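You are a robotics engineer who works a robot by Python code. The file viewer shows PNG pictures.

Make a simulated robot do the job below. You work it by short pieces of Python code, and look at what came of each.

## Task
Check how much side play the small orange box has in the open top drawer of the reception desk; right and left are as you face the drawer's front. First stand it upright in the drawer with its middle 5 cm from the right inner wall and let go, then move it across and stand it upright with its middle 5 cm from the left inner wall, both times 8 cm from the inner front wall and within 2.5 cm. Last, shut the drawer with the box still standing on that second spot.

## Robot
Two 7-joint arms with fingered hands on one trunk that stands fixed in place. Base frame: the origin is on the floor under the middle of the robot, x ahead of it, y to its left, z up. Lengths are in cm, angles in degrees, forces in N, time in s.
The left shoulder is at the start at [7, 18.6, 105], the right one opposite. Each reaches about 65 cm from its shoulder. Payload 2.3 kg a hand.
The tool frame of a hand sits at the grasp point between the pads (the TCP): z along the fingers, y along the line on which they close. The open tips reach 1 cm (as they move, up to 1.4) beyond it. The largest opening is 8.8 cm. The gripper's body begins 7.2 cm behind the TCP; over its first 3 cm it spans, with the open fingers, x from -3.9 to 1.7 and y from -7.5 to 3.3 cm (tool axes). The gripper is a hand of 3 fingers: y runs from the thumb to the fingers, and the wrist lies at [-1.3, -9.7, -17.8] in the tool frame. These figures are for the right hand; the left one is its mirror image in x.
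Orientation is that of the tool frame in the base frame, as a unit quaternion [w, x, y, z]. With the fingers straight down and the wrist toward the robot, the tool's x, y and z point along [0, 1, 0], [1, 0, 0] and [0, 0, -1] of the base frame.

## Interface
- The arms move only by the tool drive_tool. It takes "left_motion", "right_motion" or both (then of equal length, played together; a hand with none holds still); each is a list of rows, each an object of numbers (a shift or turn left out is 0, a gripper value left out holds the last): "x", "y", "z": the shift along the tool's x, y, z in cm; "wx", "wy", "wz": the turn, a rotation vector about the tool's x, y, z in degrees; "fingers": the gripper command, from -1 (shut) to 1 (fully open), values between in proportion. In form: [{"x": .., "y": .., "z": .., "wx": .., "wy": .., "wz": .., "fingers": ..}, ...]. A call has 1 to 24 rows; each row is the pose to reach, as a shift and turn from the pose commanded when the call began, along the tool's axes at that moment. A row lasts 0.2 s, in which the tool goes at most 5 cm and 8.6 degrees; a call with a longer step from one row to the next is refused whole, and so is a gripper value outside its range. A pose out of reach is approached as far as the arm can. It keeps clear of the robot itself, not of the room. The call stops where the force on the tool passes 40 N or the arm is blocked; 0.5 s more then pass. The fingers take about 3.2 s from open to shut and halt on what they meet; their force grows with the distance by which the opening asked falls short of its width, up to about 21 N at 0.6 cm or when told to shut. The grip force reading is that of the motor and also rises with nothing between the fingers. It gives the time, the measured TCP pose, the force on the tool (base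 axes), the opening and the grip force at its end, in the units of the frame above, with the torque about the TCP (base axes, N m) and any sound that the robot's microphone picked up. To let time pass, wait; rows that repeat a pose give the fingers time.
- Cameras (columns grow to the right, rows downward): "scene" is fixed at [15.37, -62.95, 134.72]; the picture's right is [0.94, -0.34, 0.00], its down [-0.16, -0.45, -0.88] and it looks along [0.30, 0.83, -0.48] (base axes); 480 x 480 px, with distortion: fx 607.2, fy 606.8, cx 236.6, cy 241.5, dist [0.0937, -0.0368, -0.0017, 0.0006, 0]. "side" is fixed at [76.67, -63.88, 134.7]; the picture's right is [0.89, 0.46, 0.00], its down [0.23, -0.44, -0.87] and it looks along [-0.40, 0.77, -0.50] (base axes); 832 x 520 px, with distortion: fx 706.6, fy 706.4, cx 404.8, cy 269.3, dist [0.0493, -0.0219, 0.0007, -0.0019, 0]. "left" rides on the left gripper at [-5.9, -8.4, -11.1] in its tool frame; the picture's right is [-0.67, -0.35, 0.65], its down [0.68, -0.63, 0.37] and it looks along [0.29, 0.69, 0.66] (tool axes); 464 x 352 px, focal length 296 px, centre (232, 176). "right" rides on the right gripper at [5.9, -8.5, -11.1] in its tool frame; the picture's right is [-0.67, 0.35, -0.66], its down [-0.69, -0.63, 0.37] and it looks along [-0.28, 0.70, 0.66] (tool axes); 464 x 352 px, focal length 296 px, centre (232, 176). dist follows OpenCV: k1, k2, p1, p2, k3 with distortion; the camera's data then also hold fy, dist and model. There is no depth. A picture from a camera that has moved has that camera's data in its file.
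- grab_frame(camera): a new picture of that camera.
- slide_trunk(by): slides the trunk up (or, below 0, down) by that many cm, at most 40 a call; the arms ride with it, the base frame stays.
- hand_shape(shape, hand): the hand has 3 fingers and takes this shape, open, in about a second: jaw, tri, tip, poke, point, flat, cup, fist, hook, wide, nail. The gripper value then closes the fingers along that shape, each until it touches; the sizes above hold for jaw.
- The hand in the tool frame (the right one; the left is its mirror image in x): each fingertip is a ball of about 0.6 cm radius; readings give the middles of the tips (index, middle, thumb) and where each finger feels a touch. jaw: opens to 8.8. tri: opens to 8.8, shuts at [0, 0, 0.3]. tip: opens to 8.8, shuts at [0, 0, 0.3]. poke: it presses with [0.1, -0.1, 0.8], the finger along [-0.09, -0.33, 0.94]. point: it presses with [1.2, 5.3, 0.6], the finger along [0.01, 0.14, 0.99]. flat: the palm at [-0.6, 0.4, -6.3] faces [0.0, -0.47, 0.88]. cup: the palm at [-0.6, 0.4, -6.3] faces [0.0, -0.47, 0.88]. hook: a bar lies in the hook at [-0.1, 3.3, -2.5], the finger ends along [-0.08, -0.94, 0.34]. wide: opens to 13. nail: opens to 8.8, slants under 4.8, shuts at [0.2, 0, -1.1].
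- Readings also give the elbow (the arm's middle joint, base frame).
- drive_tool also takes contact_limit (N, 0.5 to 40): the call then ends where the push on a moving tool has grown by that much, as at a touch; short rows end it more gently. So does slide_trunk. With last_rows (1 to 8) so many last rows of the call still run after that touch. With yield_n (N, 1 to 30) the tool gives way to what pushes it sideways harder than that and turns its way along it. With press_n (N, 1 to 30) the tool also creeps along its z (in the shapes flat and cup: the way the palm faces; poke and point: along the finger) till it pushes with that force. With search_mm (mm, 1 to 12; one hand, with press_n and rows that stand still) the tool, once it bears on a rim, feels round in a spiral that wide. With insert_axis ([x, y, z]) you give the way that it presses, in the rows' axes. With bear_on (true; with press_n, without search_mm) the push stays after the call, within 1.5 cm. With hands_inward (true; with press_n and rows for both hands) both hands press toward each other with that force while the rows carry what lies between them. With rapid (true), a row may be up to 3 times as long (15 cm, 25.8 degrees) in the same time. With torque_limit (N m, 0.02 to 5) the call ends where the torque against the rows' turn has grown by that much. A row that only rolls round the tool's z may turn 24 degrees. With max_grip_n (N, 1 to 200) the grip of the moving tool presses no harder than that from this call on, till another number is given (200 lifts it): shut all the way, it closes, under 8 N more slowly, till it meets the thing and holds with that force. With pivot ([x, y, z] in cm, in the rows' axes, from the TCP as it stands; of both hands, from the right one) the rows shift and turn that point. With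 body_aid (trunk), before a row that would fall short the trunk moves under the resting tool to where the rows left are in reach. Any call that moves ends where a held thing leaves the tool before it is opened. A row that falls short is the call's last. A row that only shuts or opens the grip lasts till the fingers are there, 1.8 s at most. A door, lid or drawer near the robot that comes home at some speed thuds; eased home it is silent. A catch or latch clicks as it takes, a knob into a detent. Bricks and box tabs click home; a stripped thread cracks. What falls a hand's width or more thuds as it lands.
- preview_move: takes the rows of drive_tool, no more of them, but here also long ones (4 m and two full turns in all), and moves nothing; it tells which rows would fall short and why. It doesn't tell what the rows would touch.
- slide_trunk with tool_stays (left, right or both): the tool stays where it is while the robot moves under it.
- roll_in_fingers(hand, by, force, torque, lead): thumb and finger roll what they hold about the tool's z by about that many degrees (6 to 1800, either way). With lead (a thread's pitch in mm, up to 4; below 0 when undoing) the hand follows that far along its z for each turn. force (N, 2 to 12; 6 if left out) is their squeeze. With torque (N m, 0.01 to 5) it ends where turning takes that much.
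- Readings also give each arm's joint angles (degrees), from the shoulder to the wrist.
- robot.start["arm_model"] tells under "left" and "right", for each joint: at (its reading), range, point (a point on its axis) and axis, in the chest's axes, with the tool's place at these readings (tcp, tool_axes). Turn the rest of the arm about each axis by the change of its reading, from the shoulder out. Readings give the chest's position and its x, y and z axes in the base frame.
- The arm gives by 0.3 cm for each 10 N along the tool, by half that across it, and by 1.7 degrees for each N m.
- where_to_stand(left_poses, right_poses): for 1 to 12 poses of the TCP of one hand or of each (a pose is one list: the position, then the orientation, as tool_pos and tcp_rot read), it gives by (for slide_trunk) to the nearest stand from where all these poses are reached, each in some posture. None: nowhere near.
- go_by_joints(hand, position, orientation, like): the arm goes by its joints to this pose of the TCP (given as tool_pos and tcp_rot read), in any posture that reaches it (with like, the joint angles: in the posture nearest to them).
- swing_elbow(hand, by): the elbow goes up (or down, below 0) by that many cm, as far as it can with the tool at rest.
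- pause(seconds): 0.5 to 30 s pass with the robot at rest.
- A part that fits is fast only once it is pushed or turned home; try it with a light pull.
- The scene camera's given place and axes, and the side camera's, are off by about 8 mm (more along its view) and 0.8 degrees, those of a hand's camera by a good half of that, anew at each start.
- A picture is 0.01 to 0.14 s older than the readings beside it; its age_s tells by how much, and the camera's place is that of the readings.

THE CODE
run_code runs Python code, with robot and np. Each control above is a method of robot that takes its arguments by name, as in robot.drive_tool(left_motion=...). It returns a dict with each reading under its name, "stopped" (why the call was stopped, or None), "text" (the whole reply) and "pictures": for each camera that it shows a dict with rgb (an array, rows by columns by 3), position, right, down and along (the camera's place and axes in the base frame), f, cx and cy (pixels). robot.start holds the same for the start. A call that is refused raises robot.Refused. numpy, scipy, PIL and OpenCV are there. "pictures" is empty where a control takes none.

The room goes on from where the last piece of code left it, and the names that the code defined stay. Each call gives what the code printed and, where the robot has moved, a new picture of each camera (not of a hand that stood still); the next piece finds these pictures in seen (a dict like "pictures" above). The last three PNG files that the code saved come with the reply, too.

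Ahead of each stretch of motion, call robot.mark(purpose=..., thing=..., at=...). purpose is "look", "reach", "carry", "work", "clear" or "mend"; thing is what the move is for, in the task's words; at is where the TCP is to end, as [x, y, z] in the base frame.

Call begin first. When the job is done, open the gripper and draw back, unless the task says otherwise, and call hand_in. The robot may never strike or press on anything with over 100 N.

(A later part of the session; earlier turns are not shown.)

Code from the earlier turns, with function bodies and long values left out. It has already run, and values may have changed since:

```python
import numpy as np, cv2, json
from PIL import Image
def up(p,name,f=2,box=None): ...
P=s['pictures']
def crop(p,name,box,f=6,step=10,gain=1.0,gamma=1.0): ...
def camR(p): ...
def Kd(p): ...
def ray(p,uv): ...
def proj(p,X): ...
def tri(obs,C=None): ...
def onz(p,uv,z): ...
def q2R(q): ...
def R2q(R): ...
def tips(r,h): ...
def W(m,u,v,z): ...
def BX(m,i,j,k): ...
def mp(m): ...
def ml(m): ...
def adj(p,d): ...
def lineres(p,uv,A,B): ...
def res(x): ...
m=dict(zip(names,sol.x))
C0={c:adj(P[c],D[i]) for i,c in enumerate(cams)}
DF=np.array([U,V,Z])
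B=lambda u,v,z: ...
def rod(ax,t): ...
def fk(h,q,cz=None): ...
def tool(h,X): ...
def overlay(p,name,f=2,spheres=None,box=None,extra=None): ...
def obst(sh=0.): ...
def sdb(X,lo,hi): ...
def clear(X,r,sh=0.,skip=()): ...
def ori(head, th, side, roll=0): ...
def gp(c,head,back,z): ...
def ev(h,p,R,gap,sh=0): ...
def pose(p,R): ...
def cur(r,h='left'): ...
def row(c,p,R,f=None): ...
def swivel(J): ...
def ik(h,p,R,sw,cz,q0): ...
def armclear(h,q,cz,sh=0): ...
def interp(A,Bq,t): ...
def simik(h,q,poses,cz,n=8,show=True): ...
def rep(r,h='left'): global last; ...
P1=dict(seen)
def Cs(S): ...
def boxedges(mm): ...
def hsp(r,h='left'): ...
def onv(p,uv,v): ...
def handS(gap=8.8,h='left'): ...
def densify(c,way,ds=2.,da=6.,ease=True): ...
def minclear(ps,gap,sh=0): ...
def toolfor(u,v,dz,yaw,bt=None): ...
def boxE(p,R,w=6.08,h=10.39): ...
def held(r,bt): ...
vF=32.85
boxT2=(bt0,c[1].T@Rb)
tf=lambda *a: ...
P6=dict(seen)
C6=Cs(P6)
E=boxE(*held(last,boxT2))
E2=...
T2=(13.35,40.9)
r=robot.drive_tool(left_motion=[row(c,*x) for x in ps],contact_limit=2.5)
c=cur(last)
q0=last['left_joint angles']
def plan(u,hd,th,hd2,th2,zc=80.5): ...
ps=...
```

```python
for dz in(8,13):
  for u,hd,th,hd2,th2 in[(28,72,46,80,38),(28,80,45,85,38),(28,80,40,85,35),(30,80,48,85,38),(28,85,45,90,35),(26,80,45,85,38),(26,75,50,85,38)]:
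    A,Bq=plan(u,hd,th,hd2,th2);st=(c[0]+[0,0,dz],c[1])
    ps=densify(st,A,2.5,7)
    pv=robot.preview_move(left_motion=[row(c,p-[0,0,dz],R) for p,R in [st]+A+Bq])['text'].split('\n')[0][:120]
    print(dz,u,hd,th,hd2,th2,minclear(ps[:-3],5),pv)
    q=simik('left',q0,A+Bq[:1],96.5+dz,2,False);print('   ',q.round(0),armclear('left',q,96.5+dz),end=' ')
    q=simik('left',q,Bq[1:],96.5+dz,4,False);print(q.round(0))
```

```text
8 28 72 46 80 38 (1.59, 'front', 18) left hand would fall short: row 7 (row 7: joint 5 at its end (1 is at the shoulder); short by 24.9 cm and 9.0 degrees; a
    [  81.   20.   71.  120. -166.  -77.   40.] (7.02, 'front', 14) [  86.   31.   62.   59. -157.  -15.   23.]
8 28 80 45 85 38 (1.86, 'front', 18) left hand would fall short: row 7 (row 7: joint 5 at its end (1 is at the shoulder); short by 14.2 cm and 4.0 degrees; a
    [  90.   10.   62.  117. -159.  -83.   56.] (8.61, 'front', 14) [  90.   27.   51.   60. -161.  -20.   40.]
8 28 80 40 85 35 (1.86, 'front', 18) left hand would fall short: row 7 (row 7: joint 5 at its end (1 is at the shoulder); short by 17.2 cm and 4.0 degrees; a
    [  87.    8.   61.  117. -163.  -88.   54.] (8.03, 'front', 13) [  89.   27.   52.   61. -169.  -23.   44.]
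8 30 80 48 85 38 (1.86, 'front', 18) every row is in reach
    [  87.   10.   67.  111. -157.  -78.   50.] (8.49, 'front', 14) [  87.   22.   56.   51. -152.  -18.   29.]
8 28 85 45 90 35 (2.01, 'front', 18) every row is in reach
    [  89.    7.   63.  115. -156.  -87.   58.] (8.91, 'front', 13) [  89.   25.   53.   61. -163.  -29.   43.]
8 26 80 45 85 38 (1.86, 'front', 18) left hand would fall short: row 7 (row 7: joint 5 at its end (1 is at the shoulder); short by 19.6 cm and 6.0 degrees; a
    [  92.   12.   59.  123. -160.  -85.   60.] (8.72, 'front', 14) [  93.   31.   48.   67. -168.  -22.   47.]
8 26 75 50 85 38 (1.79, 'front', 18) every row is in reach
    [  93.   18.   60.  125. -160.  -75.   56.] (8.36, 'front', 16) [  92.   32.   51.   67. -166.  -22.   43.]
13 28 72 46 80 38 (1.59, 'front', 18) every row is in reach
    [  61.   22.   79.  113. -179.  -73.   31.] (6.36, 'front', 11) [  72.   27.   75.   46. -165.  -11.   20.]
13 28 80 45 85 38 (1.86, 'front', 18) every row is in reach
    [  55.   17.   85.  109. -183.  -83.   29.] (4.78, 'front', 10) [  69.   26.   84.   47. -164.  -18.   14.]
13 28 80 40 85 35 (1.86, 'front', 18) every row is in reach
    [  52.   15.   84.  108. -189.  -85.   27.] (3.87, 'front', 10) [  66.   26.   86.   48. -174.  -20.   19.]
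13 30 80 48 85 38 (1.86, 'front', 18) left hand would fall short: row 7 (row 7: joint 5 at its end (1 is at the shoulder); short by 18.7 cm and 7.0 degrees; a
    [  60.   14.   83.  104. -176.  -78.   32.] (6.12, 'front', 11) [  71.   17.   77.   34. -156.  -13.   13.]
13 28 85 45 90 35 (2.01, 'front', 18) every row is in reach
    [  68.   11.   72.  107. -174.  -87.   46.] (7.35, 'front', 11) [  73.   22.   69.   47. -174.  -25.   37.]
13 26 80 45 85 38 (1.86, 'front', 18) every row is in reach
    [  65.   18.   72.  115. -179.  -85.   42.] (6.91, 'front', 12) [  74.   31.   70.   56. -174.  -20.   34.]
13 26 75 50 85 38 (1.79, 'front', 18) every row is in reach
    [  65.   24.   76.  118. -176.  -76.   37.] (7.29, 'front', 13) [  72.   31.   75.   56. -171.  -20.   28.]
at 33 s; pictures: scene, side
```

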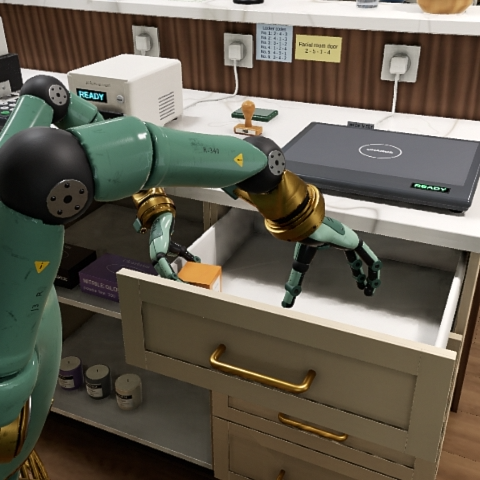

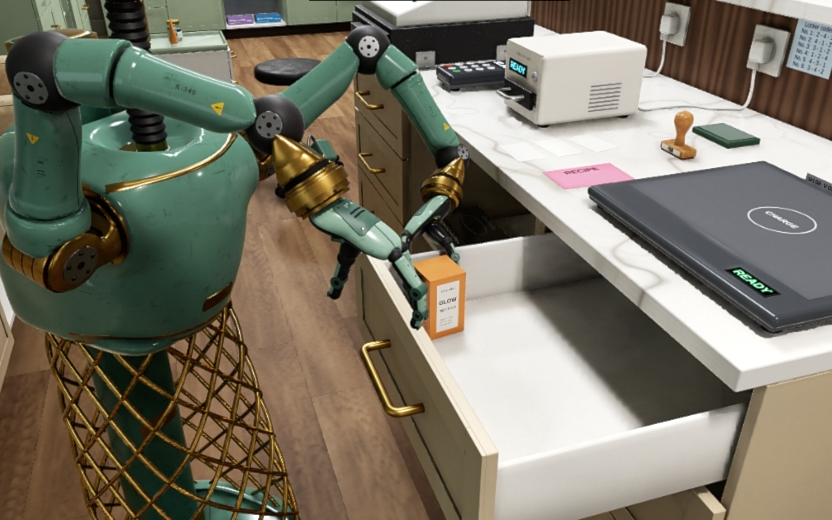

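```python
def orir(hd,th,rz): return ori(hd,th,1)@rod([0,0,1],np.radians(rz))
def plan(u,hd,th,rz,zc=80.5):
    R=orir(hd,th,rz);f=lambda t:interp(c,(c[0],R),t)[1]
    return [(c[0]+[0,0,3.8],c[1]),(np.array([16,39.5,89.5]),f(.1)),(np.array([u-5,35,91.]),f(.45)),(np.array([u-.5,28,90.3]),f(.85)),(np.array([u,25.8,86.]),R),(np.array([u,27.6,zc+.6]),R)],[(np.array([u,29.3,zc]),R),(np.array([u,59.8,zc]),R)]
pr,Rr=cur(last,'right');Sr=handS(8.8,'right');Xr=pr+Sr[:,:3]@Rr.T
def handgap(p,R):
    S=handS(5.7);X=p+S[:,:3]@R.T;return float((np.linalg.norm(X[:,None]-Xr[None],axis=2)-S[:,3][:,None]-Sr[:,3][None]).min())
for u,hd,th,rz in[(28,80,42,0),(28,80,35,15),(28,80,30,30),(28,85,30,30),(28,85,30,45),(26,85,30,30),(26,85,25,45),(26,90,30,45),(24,85,30,40),(24,90,25,60)]:
    A,Bq=plan(u,hd,th,rz)
    ps=densify(c,A,2.5,7)
    pv=robot.preview_move(left_motion=[row(c,p,R) for p,R in A+Bq])['text'].split('\n')[0][:120]
    print(u,hd,th,rz,minclear(ps[2:-3],5),round(min(handgap(*x) for x in ps),1),ev('left',*Bq[1],0,29.9),pv)
    q=simik('left',q0,A+Bq[:1],96.5,2,False);print('   ',q.round(0),armclear('left',q,96.5),end=' ')
    q=simik('left',q,Bq[1:],96.5,4,False);print(q.round(0))
```

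```text
28 80 42 0 (1.84, 'front', 18) 5.3 ((-1.19, 'front', 9), 39.7, 93.3) every row is in reach
    [178. -57.  32. 124.   3.  26.  -8.] (9.7, 'front', 17) [115.   0. -12.  64. -70.  21.   8.]
28 80 35 15 (2.0, 'front', 18) 5.3 ((-0.98, 'front', 9), 40.0, 93.8) every row is in reach
    [180. -58.  32. 122.  -9.  22. -11.] (10.07, 'front', 17) [115.  -4. -18.  62. -80.  23.   7.]
28 80 30 30 (1.74, 'front', 18) 5.6 ((-0.99, 'front', 18), 40.6, 94.5) every row is in reach
    [182. -60.  31. 118. -37.  18.   2.] (10.68, 'front', 17) [110. -12. -34.  59. -86.  30.  14.]
28 85 30 30 (1.95, 'front', 0) 5.5 ((-0.95, 'front', 18), 40.6, 94.5) every row is in reach
    [180. -59.  32. 115. -39.  10.   8.] (11.36, 'front', 17) [111. -12. -30.  58. -93.  24.  23.]
28 85 30 45 (1.66, 'front', 0) 3.9 ((-1.0, 'front', 18), 42.5, 96.1) left hand would fall short: row 4, 5, 6, 7, 8 (row 4: joint 1, 5 at its end (1 is at the shoulder); short by 4.2 cm and 
    [ 176.  -59.   25.  109. -100.   16.   53.] (11.66, 'front', 17) [ 106.  -13.  -40.   45. -116.   36.   41.]
26 85 30 30 (1.95, 'front', 0) 6.8 ((-0.95, 'front', 18), 39.3, 94.5) left hand would fall short: row 6 (row 6: the arm would meet the robot's body; short by 4.3 cm and 0.0 degrees; another 
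    [186. -59.  37. 122. -32.  14.   1.] (11.36, 'front', 17) [115. -12. -30.  66. -83.  25.  10.]
26 85 25 45 (1.54, 'front', 0) 5.9 ((-0.98, 'front', 18), 40.1, 95.0) left hand would fall short: row 3, 4, 5, 6, 7, 8 (row 3: joint 1 at its end (1 is at the shoulder); short by 0.9 cm and 
    [182. -57.  35. 116. -86.   7.  38.] (12.11, 'front', 17) [110. -18. -41.  62. -95.  29.  18.]
26 90 30 45 (1.64, 'front', 0) 5.1 ((-0.97, 'front', 18), 41.4, 96.1) left hand would fall short: row 4, 5, 6 (row 4: joint 1, 5 at its end (1 is at the shoulder); short by 7.2 cm and 24.0 d
    [ 186.  -63.   30.  112. -100.   20.   60.] (12.11, 'front', 17) [ 108.  -16.  -42.   54. -110.   34.   40.]
24 85 30 40 (1.75, 'front', 0) 7.5 ((-0.99, 'front', 18), 39.2, 95.6) left hand would fall short: row 3, 4, 5, 6, 7, 8 (row 3: joint 1 at its end (1 is at the shoulder); short by 0.7 cm and 
    [195. -62.  38. 124. -65.  22.  26.] (11.54, 'front', 17) [109. -20. -50.  67. -80.  40.  15.]
24 90 25 60 (1.28, 'front', 0) 5.6 ((-0.98, 'front', 18), 40.9, 96.2) left hand would fall short: row 3, 4, 5, 6, 7, 8 (row 3: the arm would meet the robot's body; short by 1.2 cm and 5.0 de
    [ 196.  -67.   36.  112. -112.   30.   61.] (12.78, 'front', 17) [ 108.  -19.  -46.   57. -117.   36.   35.]
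at 33 s; pictures: scene, side
```

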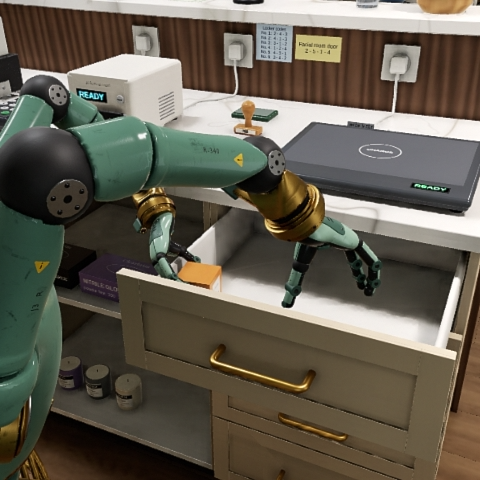

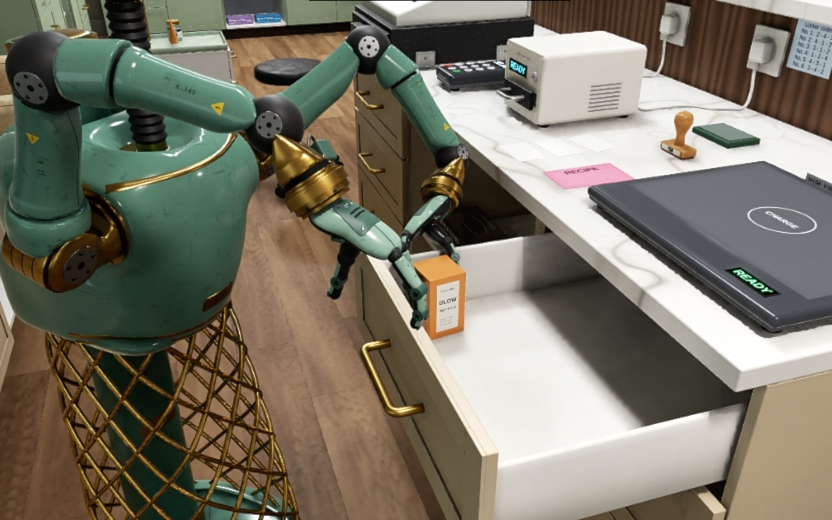

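```python
A,Bq=plan(28.5,82,35,15)
for cz in(96.5,100.5):
  for nm,ps_ in(('over',A[3]),('start',Bq[0]),('mid',interp(*Bq,.5)),('end',Bq[1])):
    q=np.array([90,10,60,110,-150,-80,50.])
    for sw in(40,60,80,100):
        q,e=ik('left',*ps_,sw,cz,q);print(cz,nm,sw,q.round(0),round(e,2),armclear('left',q,cz,max(0,ps_[0][1]-29.5)))
for dz in(0,4):
  for par in[(28.5,82,35,15),(29,82,38,15),(28.5,85,35,22),(28.5,85,40,10)]:
    A,Bq=plan(*par)
    ps=densify(c,A,3,6.3) if dz==0 else [A[0]]+densify(A[0],A[1:],3,6.3)
    print(dz,par,len(ps),robot.preview_move(left_motion=[row(c,p-[0,0,dz],R) for p,R in (ps+Bq)[-24:]])['text'].split('\n')[0][:150])
```

```text
96.5 over 40 [ 142.   11.   63.  124. -114.  -54.   32.] 0.0 (15.15, 'front', 1)
96.5 over 60 [ 126.   17.   78.  124. -118.  -70.   24.] 0.0 (13.56, 'front', 3)
96.5 over 80 [ 108.   18.   94.  124. -124.  -86.   14.] 0.0 (10.57, 'front', 4)
96.5 over 100 [  91.   15.  109.  124. -133. -100.    3.] 0.0 (6.17, 'front', 6)
96.5 start 40 [ 125.   -3.   54.  119. -131.  -66.   54.] 0.0 (10.39, 'front', 17)
96.5 start 60 [ 111.    5.   65.  119. -136.  -79.   41.] 0.0 (9.39, 'front', 13)
96.5 start 80 [  95.   10.   79.  119. -144.  -91.   27.] 0.0 (5.9, 'front', 11)
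96.5 start 100 [  78.   12.   93.  119. -154. -100.   12.] 0.0 (1.21, 'front', 9)
96.5 mid 40 [ 124.   17.   38.  105. -142.  -40.   39.] 0.0 (10.22, 'front', 17)
96.5 mid 60 [ 112.   28.   55.  105. -141.  -50.   20.] 0.0 (10.22, 'front', 17)
96.5 mid 80 [  95.   34.   77.  105. -143.  -60.    5.] 0.0 (8.02, 'front', 10)
96.5 mid 100 [  77.   35.  100.  105. -148.  -70.  -10.] 0.0 (5.03, 'front', 10)
96.5 end 40 [110.  22.  35.  61. -85. -11. -34.] 0.0 (6.58, 'top', 17)
96.5 end 60 [ 102.   29.   56.   61. -101.  -22.  -36.] 0.0 (6.58, 'top', 17)
96.5 end 80 [  92.   33.   78.   61. -112.  -32.  -42.] 0.0 (6.58, 'top', 17)
96.5 end 100 [  80.   33.  102.   61. -122.  -41.  -50.] 0.0 (6.58, 'top', 17)
100.5 over 40 [ 137.    7.   59.  126. -125.  -56.   43.] 0.0 (16.77, 'front', 17)
100.5 over 60 [ 121.   15.   73.  126. -128.  -71.   31.] 0.0 (16.01, 'front', 3)
100.5 over 80 [ 103.   18.   88.  126. -133.  -85.   19.] 0.0 (12.98, 'front', 4)
100.5 over 100 [  85.   16.  103.  126. -141.  -97.    5.] 0.0 (8.15, 'front', 6)
100.5 start 40 [ 118.   -7.   49.  117. -138.  -68.   60.] 0.0 (10.39, 'front', 17)
100.5 start 60 [ 105.    2.   60.  117. -143.  -79.   46.] 0.0 (9.84, 'front', 14)
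100.5 start 80 [  90.    9.   73.  117. -151.  -89.   31.] 0.0 (7.02, 'front', 11)
100.5 start 100 [  73.   12.   87.  117. -161.  -96.   15.] 0.0 (2.78, 'front', 9)
100.5 mid 40 [ 116.   16.   36.  103. -152.  -42.   46.] 0.0 (10.22, 'front', 17)
100.5 mid 60 [ 105.   27.   54.  103. -150.  -50.   26.] 0.0 (10.22, 'front', 17)
100.5 mid 80 [  89.   33.   75.  103. -151.  -58.    9.] 0.0 (9.06, 'front', 11)
100.5 mid 100 [  71.   34.   98.  103. -155.  -65.   -8.] 0.0 (6.32, 'front', 10)
100.5 end 40 [ 103.   22.   36.   58. -104.   -9.  -17.] 0.0 (6.58, 'top', 17)
100.5 end 60 [  95.   28.   56.   58. -109.  -18.  -29.] 0.0 (6.58, 'top', 17)
100.5 end 80 [  86.   32.   79.   58. -117.  -27.  -39.] 0.0 (6.58, 'top', 17)
100.5 end 100 [  75.   31.  103.   58. -126.  -36.  -49.] 0.0 (6.58, 'top', 17)
0 (28.5, 82, 35, 15) 18 every row is in reach
0 (29, 82, 38, 15) 18 every row is in reach
0 (28.5, 85, 35, 22) 18 every row is in reach
0 (28.5, 85, 40, 10) 19 every row is in reach
4 (28.5, 82, 35, 15) 18 every row is in reach
4 (29, 82, 38, 15) 18 every row is in reach
4 (28.5, 85, 35, 22) 18 every row is in reach
4 (28.5, 85, 40, 10) 19 every row is in reach
at 33 s; pictures: scene, side
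```

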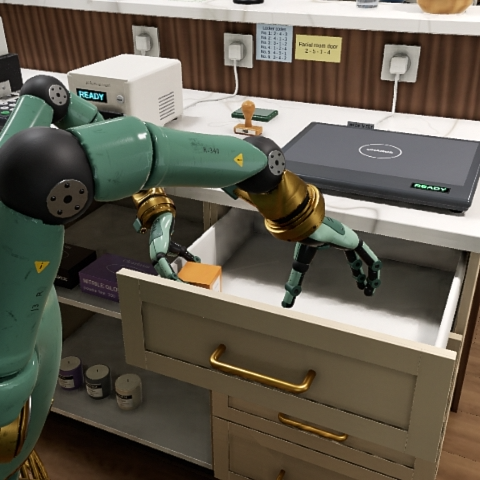

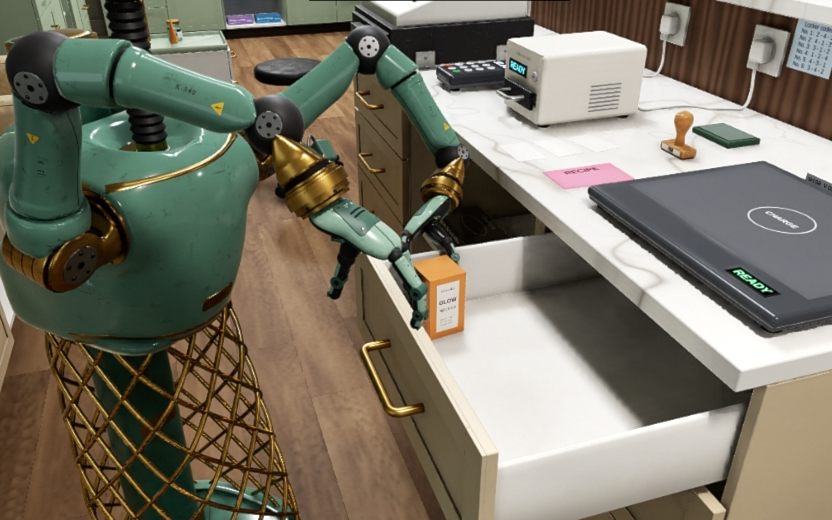

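```python
c=cur(last)
A,Bq=plan(28.5,82,35,15)
UP=(c[0]+[.5,0,5.5],c[1])
ps=densify(c,[UP],1.8,5);print([ev('left',*x,8)[0][0] for x in [c]+ps])
robot.mark(purpose='clear',thing='small orange box on the spot by the left inner wall',at=pose(*UP)[:3])
r=robot.drive_tool(left_motion=[{'fingers':.8}]+[row(c,*x) for x in ps]);rep(r)
P7={k:robot.grab_frame(camera=k)['pictures'][k] for k in('left','side','scene')}
c7=cur(last)
way=[(A[1][0]+[0,0,.5],A[1][1]),(A[2][0]+[0,0,.5],A[2][1]),(A[3][0]+[0,-.3,.4],A[3][1]),A[4],A[5]]
ps=densify(c7,way,2.8,6.2)
print(len(ps),[ev('left',*x,round(max(0,8-.5*i),1))[0][0] for i,x in enumerate(ps)],min(handgap(*x) for x in ps))
rows=[row(c7,*x,f=max(-1,.8-.15*(i+1))) for i,x in enumerate(ps)]
pv=robot.preview_move(left_motion=rows+[row(c7,*x) for x in Bq])['text'].split('\n')[0];print(pv)
if r['stopped'] is None and pv.startswith('every'):
    robot.mark(purpose='reach',thing="the top drawer's front",at=pose(*Bq[0])[:3])
    r=robot.drive_tool(left_motion=rows);rep(r);print(r['left_fingertips'])
```

```text
[0.64, 1.49, 2.8, 3.16, 3.26]
stopped None t 35.4 uvz [13.1 40.7 86.8] head 9.0 pitch 40.4 roll -0.0
 q [153.9, 29.9, -17.3, 103.5, -139.3, 69.4, -15.2] elbow [ -9.07  34.09 112.81] chest [0.36, 0.2, 96.57] F [-0.7, 0.6, -0.8] gap 7.87 grip 0.0
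   left joints allow a turn about the tool's z of: [110.0, -110.0]
17 [3.07, 3.31, 3.77, 3.5, 3.38, 3.3, 3.38, 3.15, 2.94, 2.97, 3.45, 3.05, 2.4, 2.82, 2.24, 1.76, 1.18] 4.616831029214258
every row is in reach
stopped None t 41.0 uvz [28.58 27.72 81.04] head 82.2 pitch 34.7 roll -12.3
 q [128.2, -7.0, 55.6, 120.1, 53.2, 67.4, -123.7] elbow [  8.2   27.73 109.4 ] chest [0.43, -0.12, 96.57] F [-0.8, 0.2, 0.3] gap 0.0 grip 3.2
   left joints allow a turn about the tool's z of: [30.0, -60.0]
[[-0.45, 0.43, 0.47], [0.99, 0.24, 0.29], [-0.06, -0.36, 0.32]]
at 41 s; pictures: scene, left, side
```

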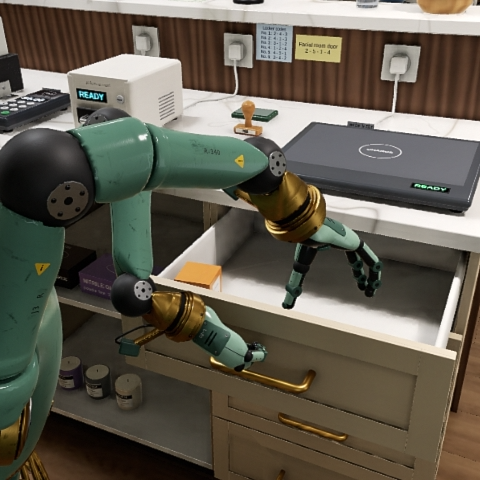

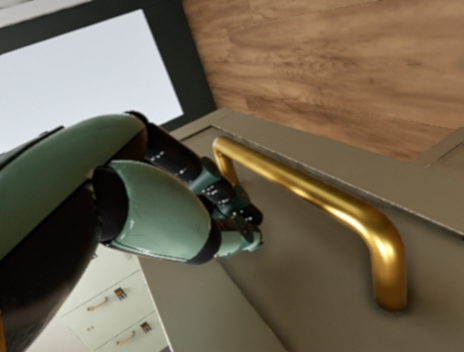

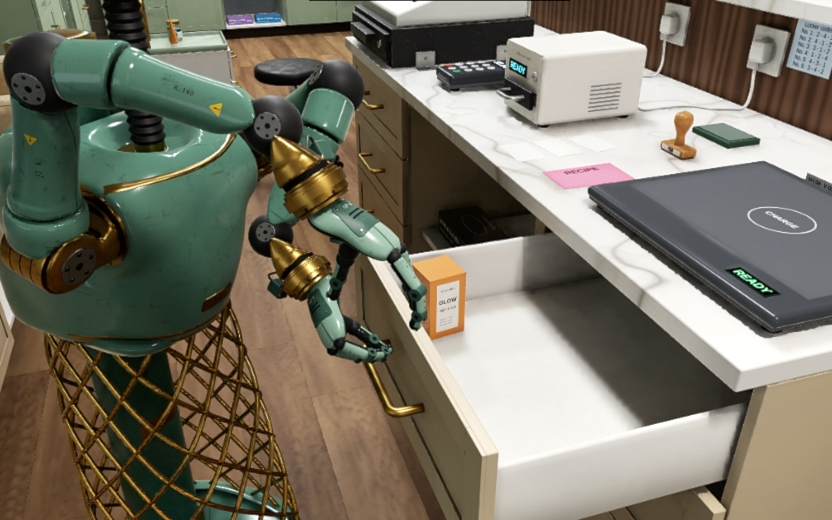

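```python
P8=dict(seen);C8=Cs(P8);C7=Cs(P7)
E=boxE(np.array([m['uL']+5,vF+8,m['zf']]),rod([0,0,1],np.radians(-81.3)))
overlay(C7['left'],'a.png',2,extra=E+E2)
overlay(C8['side'],'b.png',8,box=(385,235,495,350),extra=E)
overlay(C8['scene'],'c.png',10,box=(150,235,245,310),extra=E)
c=cur(last);Rp=Bq[0][1]
PZ=80.9
print(robot.preview_move(left_motion=[row(c,np.array([28.5,v,PZ]),Rp) for v in np.linspace(29,60.3,24)])['text'])
print(ev('left',np.array([28.5,58.3,PZ]),Rp,0,29.9), clear(np.array([28.5,59.6,PZ])+handS(0)[:,:3]@Rp.T,handS(0)[:,3],29.9,skip=('front',)))
```

```text
every row is in reach
left fingertips at the last pose, as now bent (base frame): [[63.0, 22.1, 80.1], [63.8, 22.5, 81.4], [62.9, 22.8, 80.7]]
((0.48, 'front', 9), 39.1, 94.2) (0.9, 'fin', 9)
at 43 s; pictures: scene, side, a.png, b.png, c.png
```

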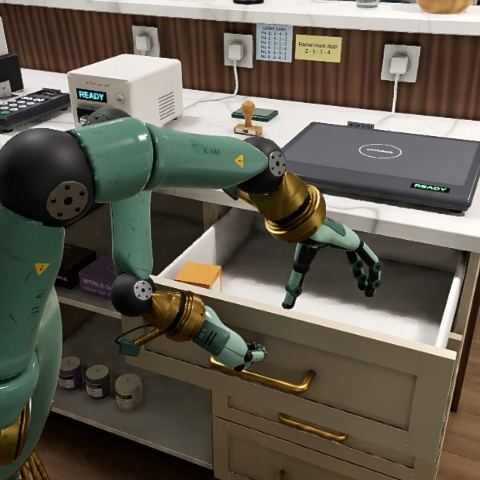

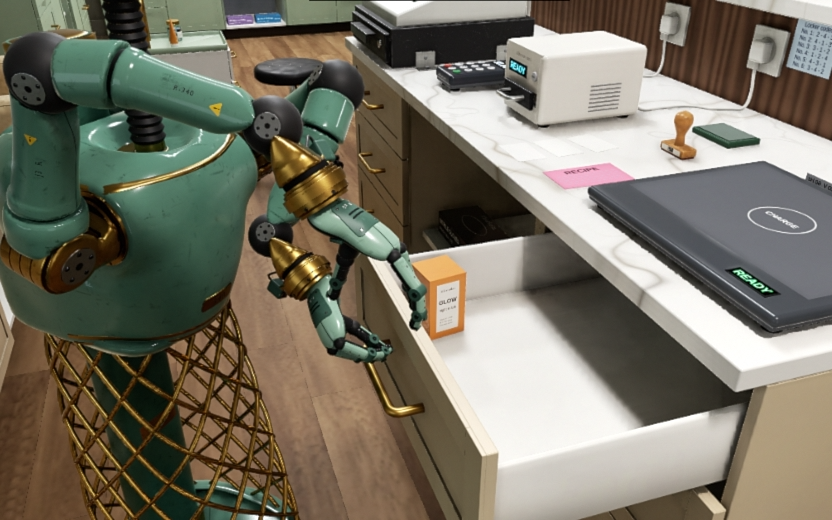

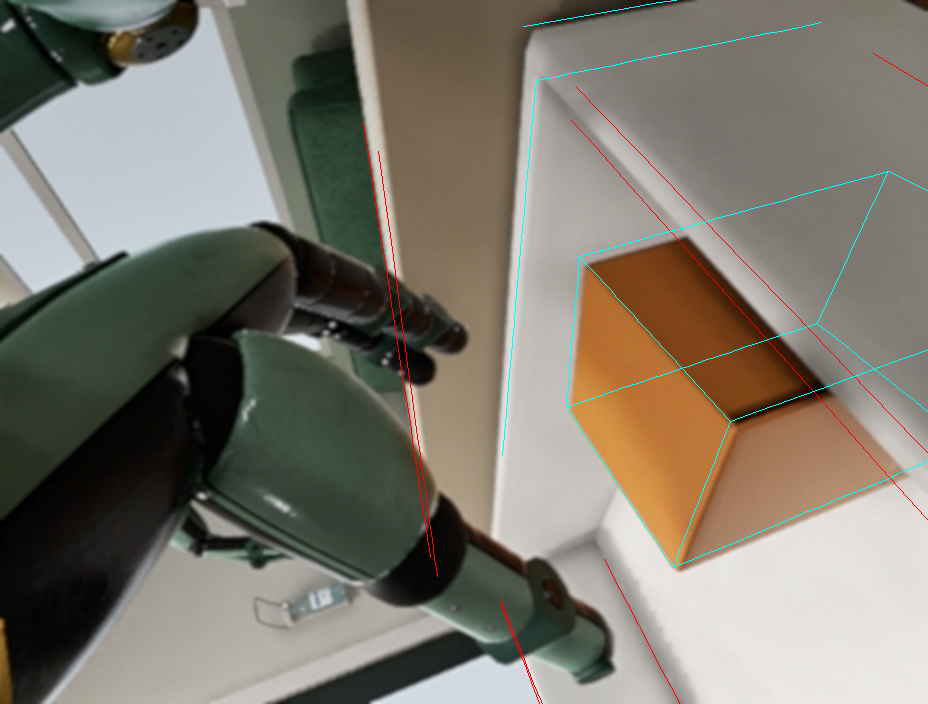

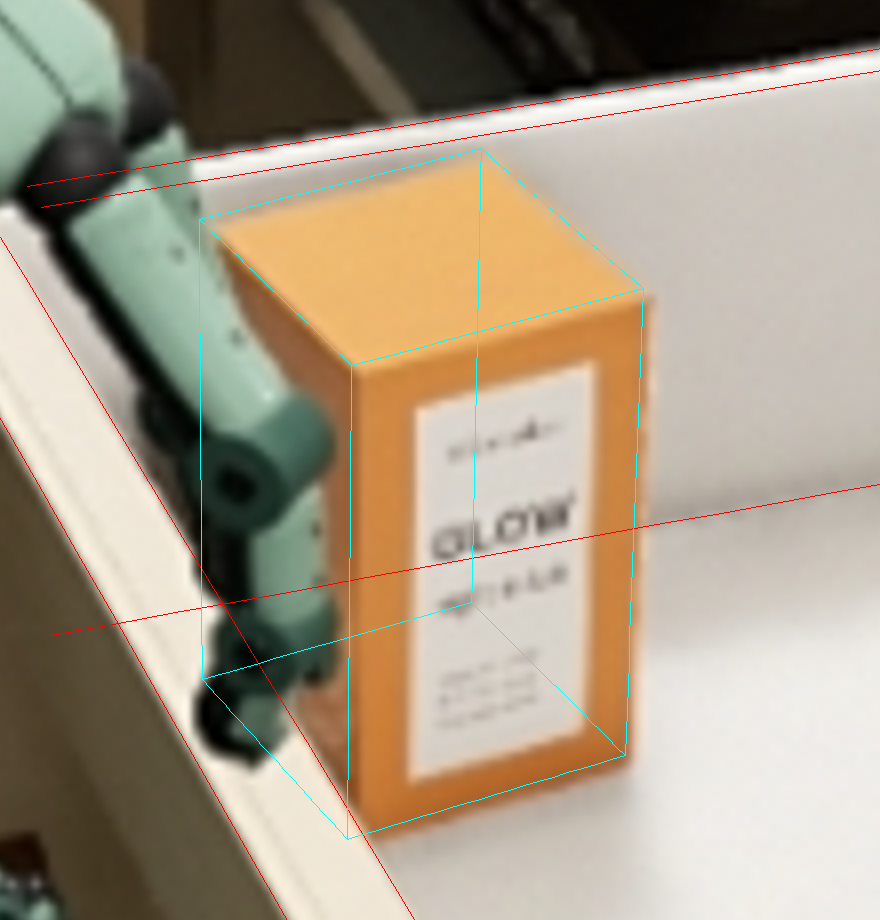

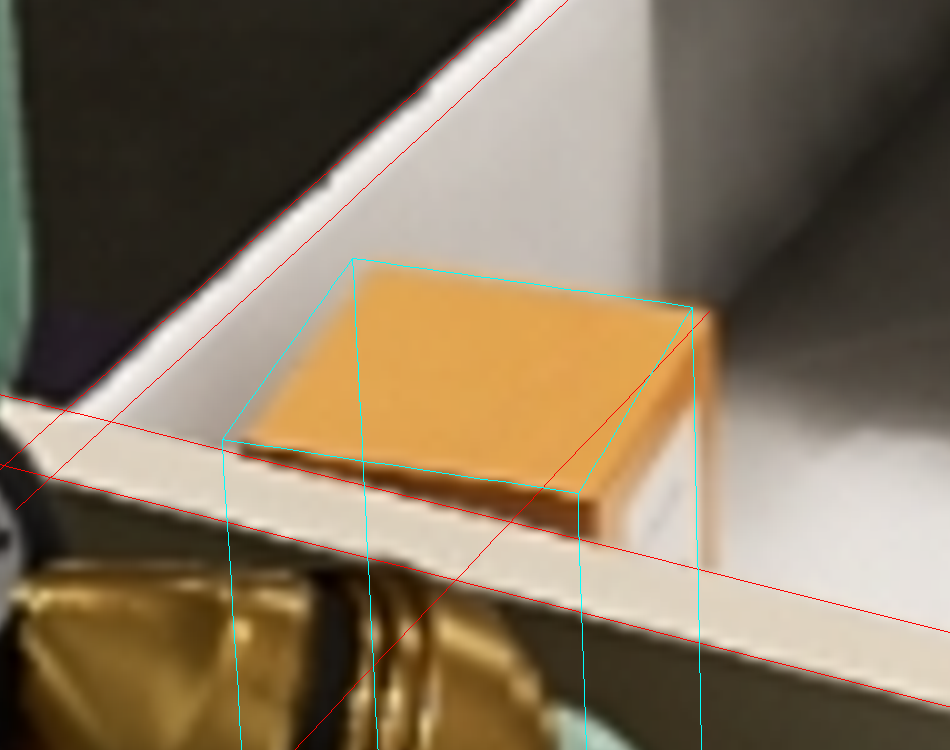

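```python
c=cur(last)
robot.mark(purpose='work',thing='shut the top drawer',at=pose(np.array([28.5,59.1,PZ]),Rp)[:3])
vs=[28.2,28.65,29.0,29.35,29.75,30.2]+list(np.linspace(31.2,45.2,15))
r=robot.drive_tool(left_motion=[row(c,np.array([28.5,v,PZ]),Rp) for v in vs],contact_limit=22);rep(r);print(r['left_fingertips'])
```

```text
stopped None t 50.8 uvz [28.54 45.07 80.97] head 81.6 pitch 35.2 roll -12.0
 q [125.3, 18.2, 36.4, 105.7, 37.4, 38.2, -141.2] elbow [  1.18  35.94 107.79] chest [0.4, -0.09, 96.52] F [-2.1, -2.5, -0.2] gap 0.0 grip 2.5
   left_touch: [-, [1.15, -0.17, 0.76], -]
   left joints allow a turn about the tool's z of: [10.0, -160.0]
[[-0.45, 0.43, 0.47], [0.84, 0.11, 0.34], [-0.06, -0.36, 0.32]]
at 51 s; pictures: scene, left, side
```

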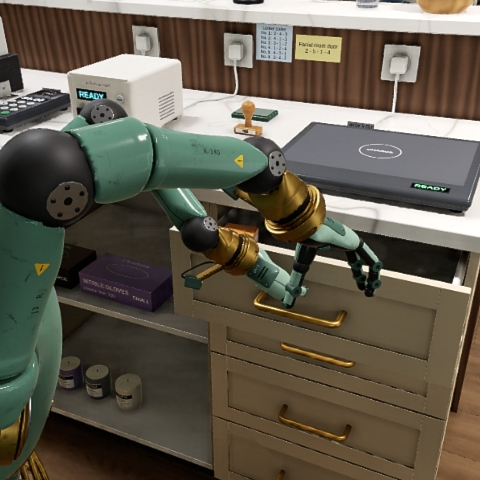

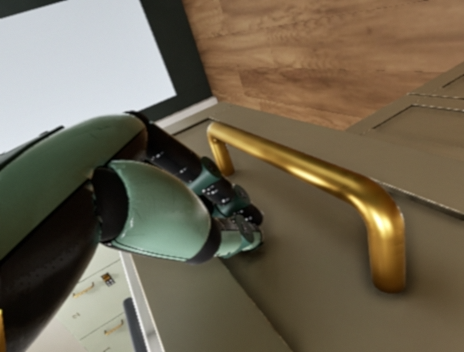

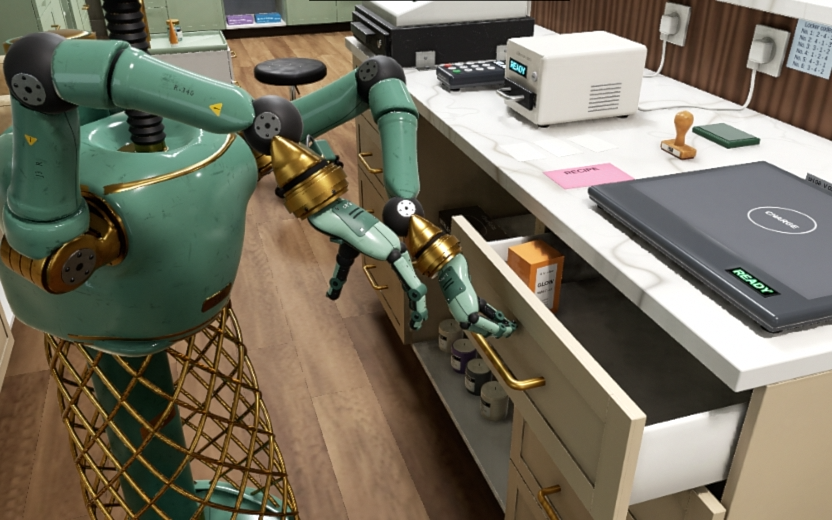

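```python
P9=dict(seen);C9=Cs(P9)
X=DF@onz(C9['side'],(644,417),m['zt']);sh=X[1]-m['v1'];print(X,sh,'TCP v when shut',cur(last)[0][1]+(m['vs']-m['v0'])-sh)
E=boxE(np.array([m['uL']+5,vF+8+sh,m['zf']]),rod([0,0,1],np.radians(-81.3)))
E+=[(B(m['u0'],v+sh,m['zt']),B(m['u1'],v+sh,m['zt'])) for v in(m['v0'],m['v1'])]
overlay(C9['side'],'b.png',5,box=(440,200,670,440),extra=E)
c=cur(last)
vs=list(np.linspace(46.0,57.4,13))+[57.9,58.3,58.6,58.85,59.05,59.25,59.45,59.65,59.85,60.05,60.25]
rows=[row(c,np.array([28.5,v,PZ]),Rp) for v in vs]
print(robot.preview_move(left_motion=rows)['text'])
print(clear(np.array([28.5,59.8,PZ])+handS(0)[:,:3]@Rp.T,handS(0)[:,3],29.9,skip=('front','fin')))
```

```text
[54.75 47.5  86.66] 15.714235070682253 TCP v when shut 59.25033574459182
every row is in reach
left fingertips at the last pose, as now bent (base frame): [[63.0, 22.3, 80.1], [63.6, 22.7, 81.3], [62.9, 23.0, 80.7]]
(0.98, 'handle', 0)
at 53 s; pictures: scene, side, b.png
```

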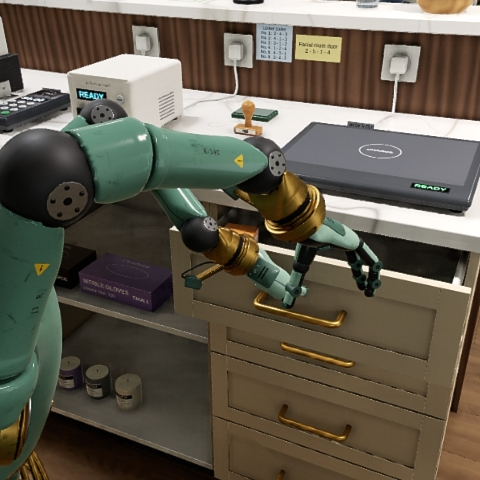

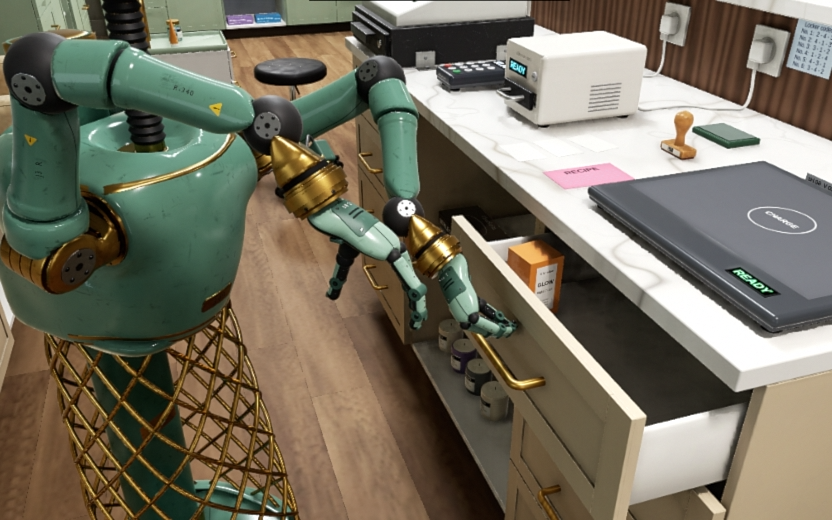

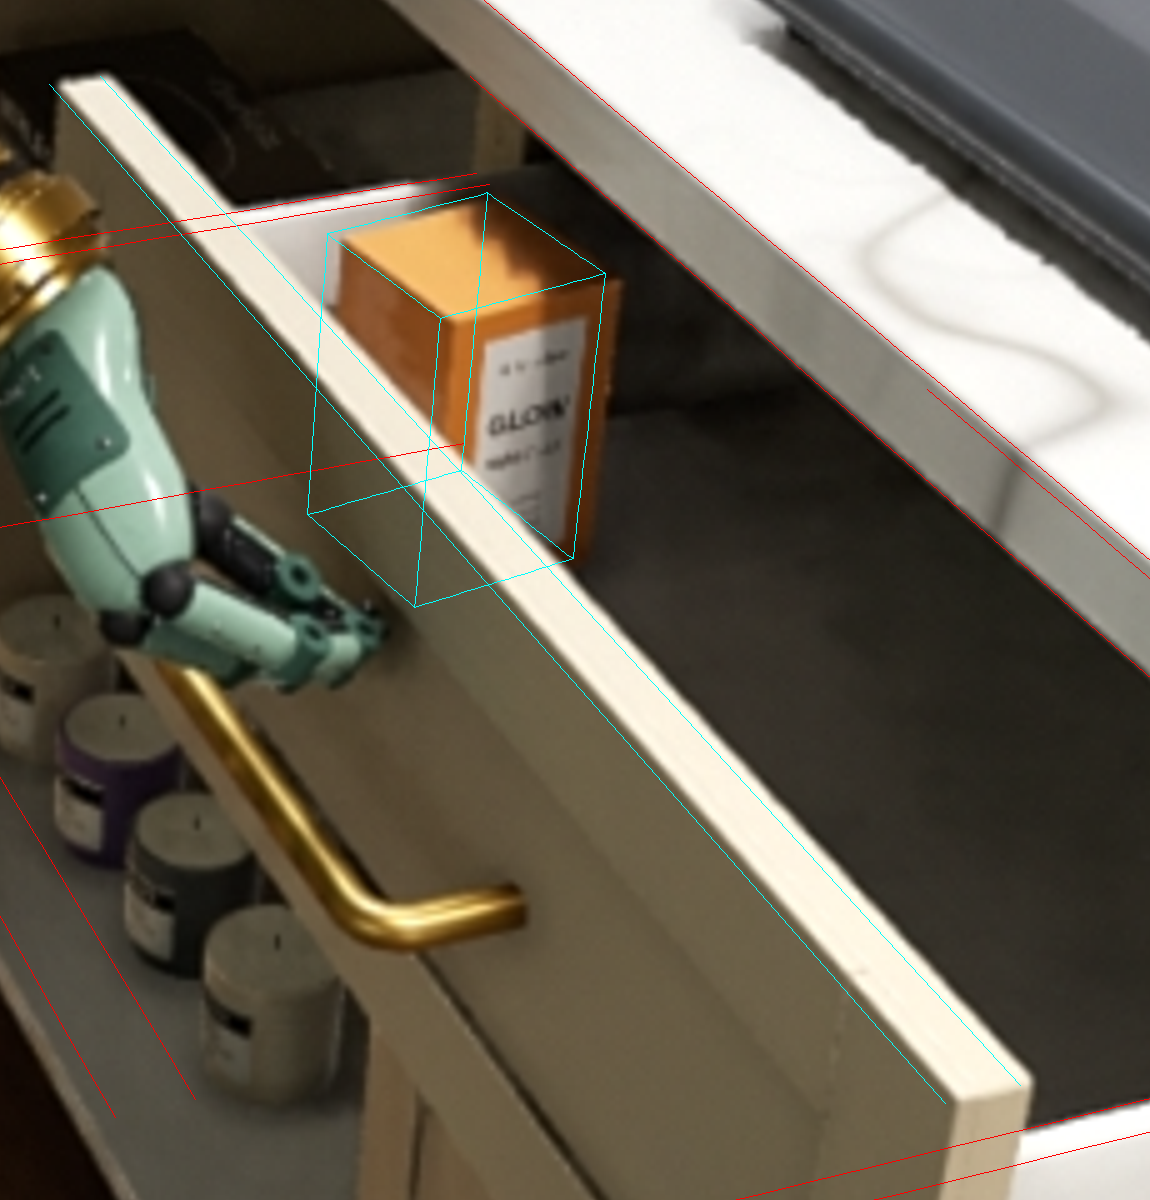

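```python
r=robot.drive_tool(left_motion=rows,contact_limit=8);rep(r);print(r['left_fingertips'])
```

```text
stopped stopped in row 21 (left hand): the force on the tool changed by as much as was asked; the commanded pose now lies on the row's line, as far along as the tool got t 61.8 uvz [28.52 59.08 81.02] head 82.0 pitch 34.8 roll -12.5
 q [117.7, 12.6, 13.3, 66.1, 48.1, -0.5, -148.0] elbow [  3.31  36.1  104.73] chest [0.41, -0.1, 96.52] F [-1.9, -3.0, 1.3] gap 0.0 grip 2.6
   left_touch: [-, [1.08, -0.14, 0.72], -]
   left joints allow a turn about the tool's z of: [30.0, 0.0]
   heard: thud
   stopped in row 21 (left hand): the force on the tool changed by as much as was asked; the commanded pose now lies on the row's line, as far along as the tool got
[[-0.45, 0.43, 0.47], [0.84, 0.11, 0.34], [0.07, -0.27, 0.2]]
at 62 s; pictures: scene, left, side
```

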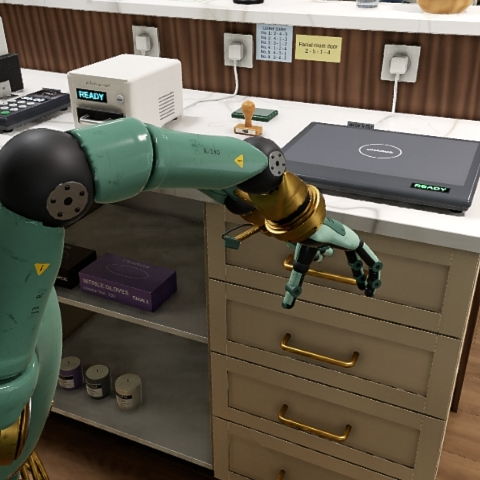

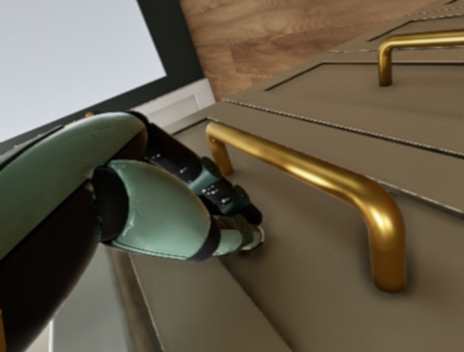

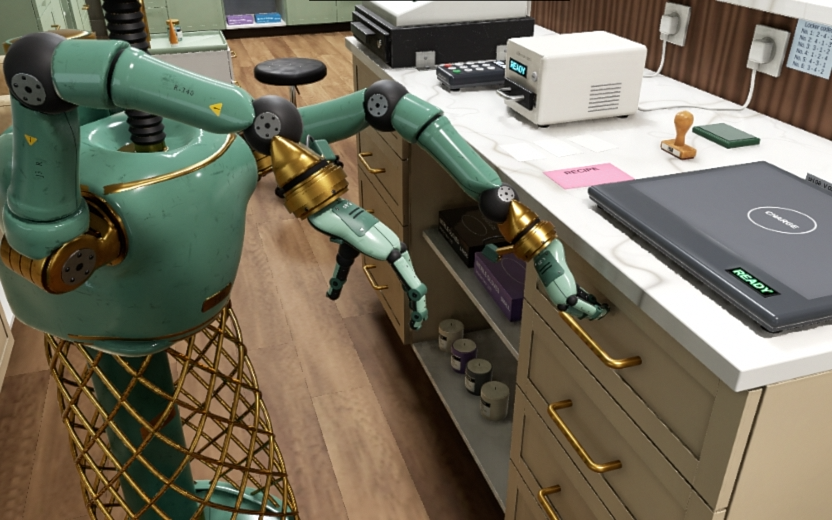

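```python
print(r['text'])
P10=dict(seen);C10=Cs(P10)
crop(P10['side'],'a.png',(672,345,832,520),6,gamma=.8)
def diff(a,b):
    a=cv2.GaussianBlur(a.astype(np.float32),(0,0),1);b=cv2.GaussianBlur(b.astype(np.float32),(0,0),1)
    g=np.median((a+5)/(b+5),axis=(0,1));return np.clip(np.abs(a-b*g)*4,0,255).astype(np.uint8)
d1=diff(P['side']['rgb'],P10['side']['rgb']);d2=diff(P1['scene']['rgb'],P10['scene']['rgb'])
Image.fromarray(np.hstack([d1,np.pad(d2,((0,40),(0,0),(0,0)))])).save('b.png')
crop(P10['scene'],'c.png',(190,170,480,480),4,step=50,gamma=.7)
```

```text
clock: 61.8
left_tool_pos: [61.98, 21.5, 81.02]
left_tcp_rot: [-0.204, 0.871, 0.166, 0.416]
left_wrist_force: [-1.9, -3.0, 1.3]
left_wrist_torque: [0.04, -0.07, -0.02]
left_finger_gap: 0.0
left_finger_force: 2.6
left_shape: jaw
left_fingertips: [[-0.45, 0.43, 0.47], [0.84, 0.11, 0.34], [0.07, -0.27, 0.2]]
left_touch: [-, [1.08, -0.14, 0.72], -]
left_joint angles: [117.7, 12.6, 13.3, 66.1, 48.1, -0.5, -148.0]
left_elbow: [27.91, 23.14, 104.73]
right_tool_pos: [45.24, -11.33, 95.63]
right_tcp_rot: [0.0, 0.706, 0.708, -0.001]
right_wrist_force: [0.4, -0.1, 0.0]
right_wrist_torque: [0.02, 0.02, -0.02]
right_finger_gap: 8.79
right_finger_force: 0.0
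right_shape: jaw
right_fingertips: [[0.54, 4.94, 0.12], [-0.91, 4.94, 0.4], [0.03, -4.98, 0.09]]
right_joint angles: [163.3, 4.6, 20.0, 93.4, -30.5, -39.1, 33.1]
right_elbow: [15.49, -19.42, 117.76]
left joints allow a turn about the tool's z of: [30.0, 0.0]
trunk travel left (down, up): [-52.2, 31.8]
chest position: [0.41, -0.1, 96.52]
chest axes: [[1.0, 0.0001, -0.0042], [-0.0001, 1.0, 0.0008], [0.0042, -0.0008, 1.0]]
heard: thud
stopped in row 21 (left hand): the force on the tool changed by as much as was asked; the commanded pose now lies on the row's line, as far along as the tool got
at 62 s; pictures: a.png, b.png, c.png
```

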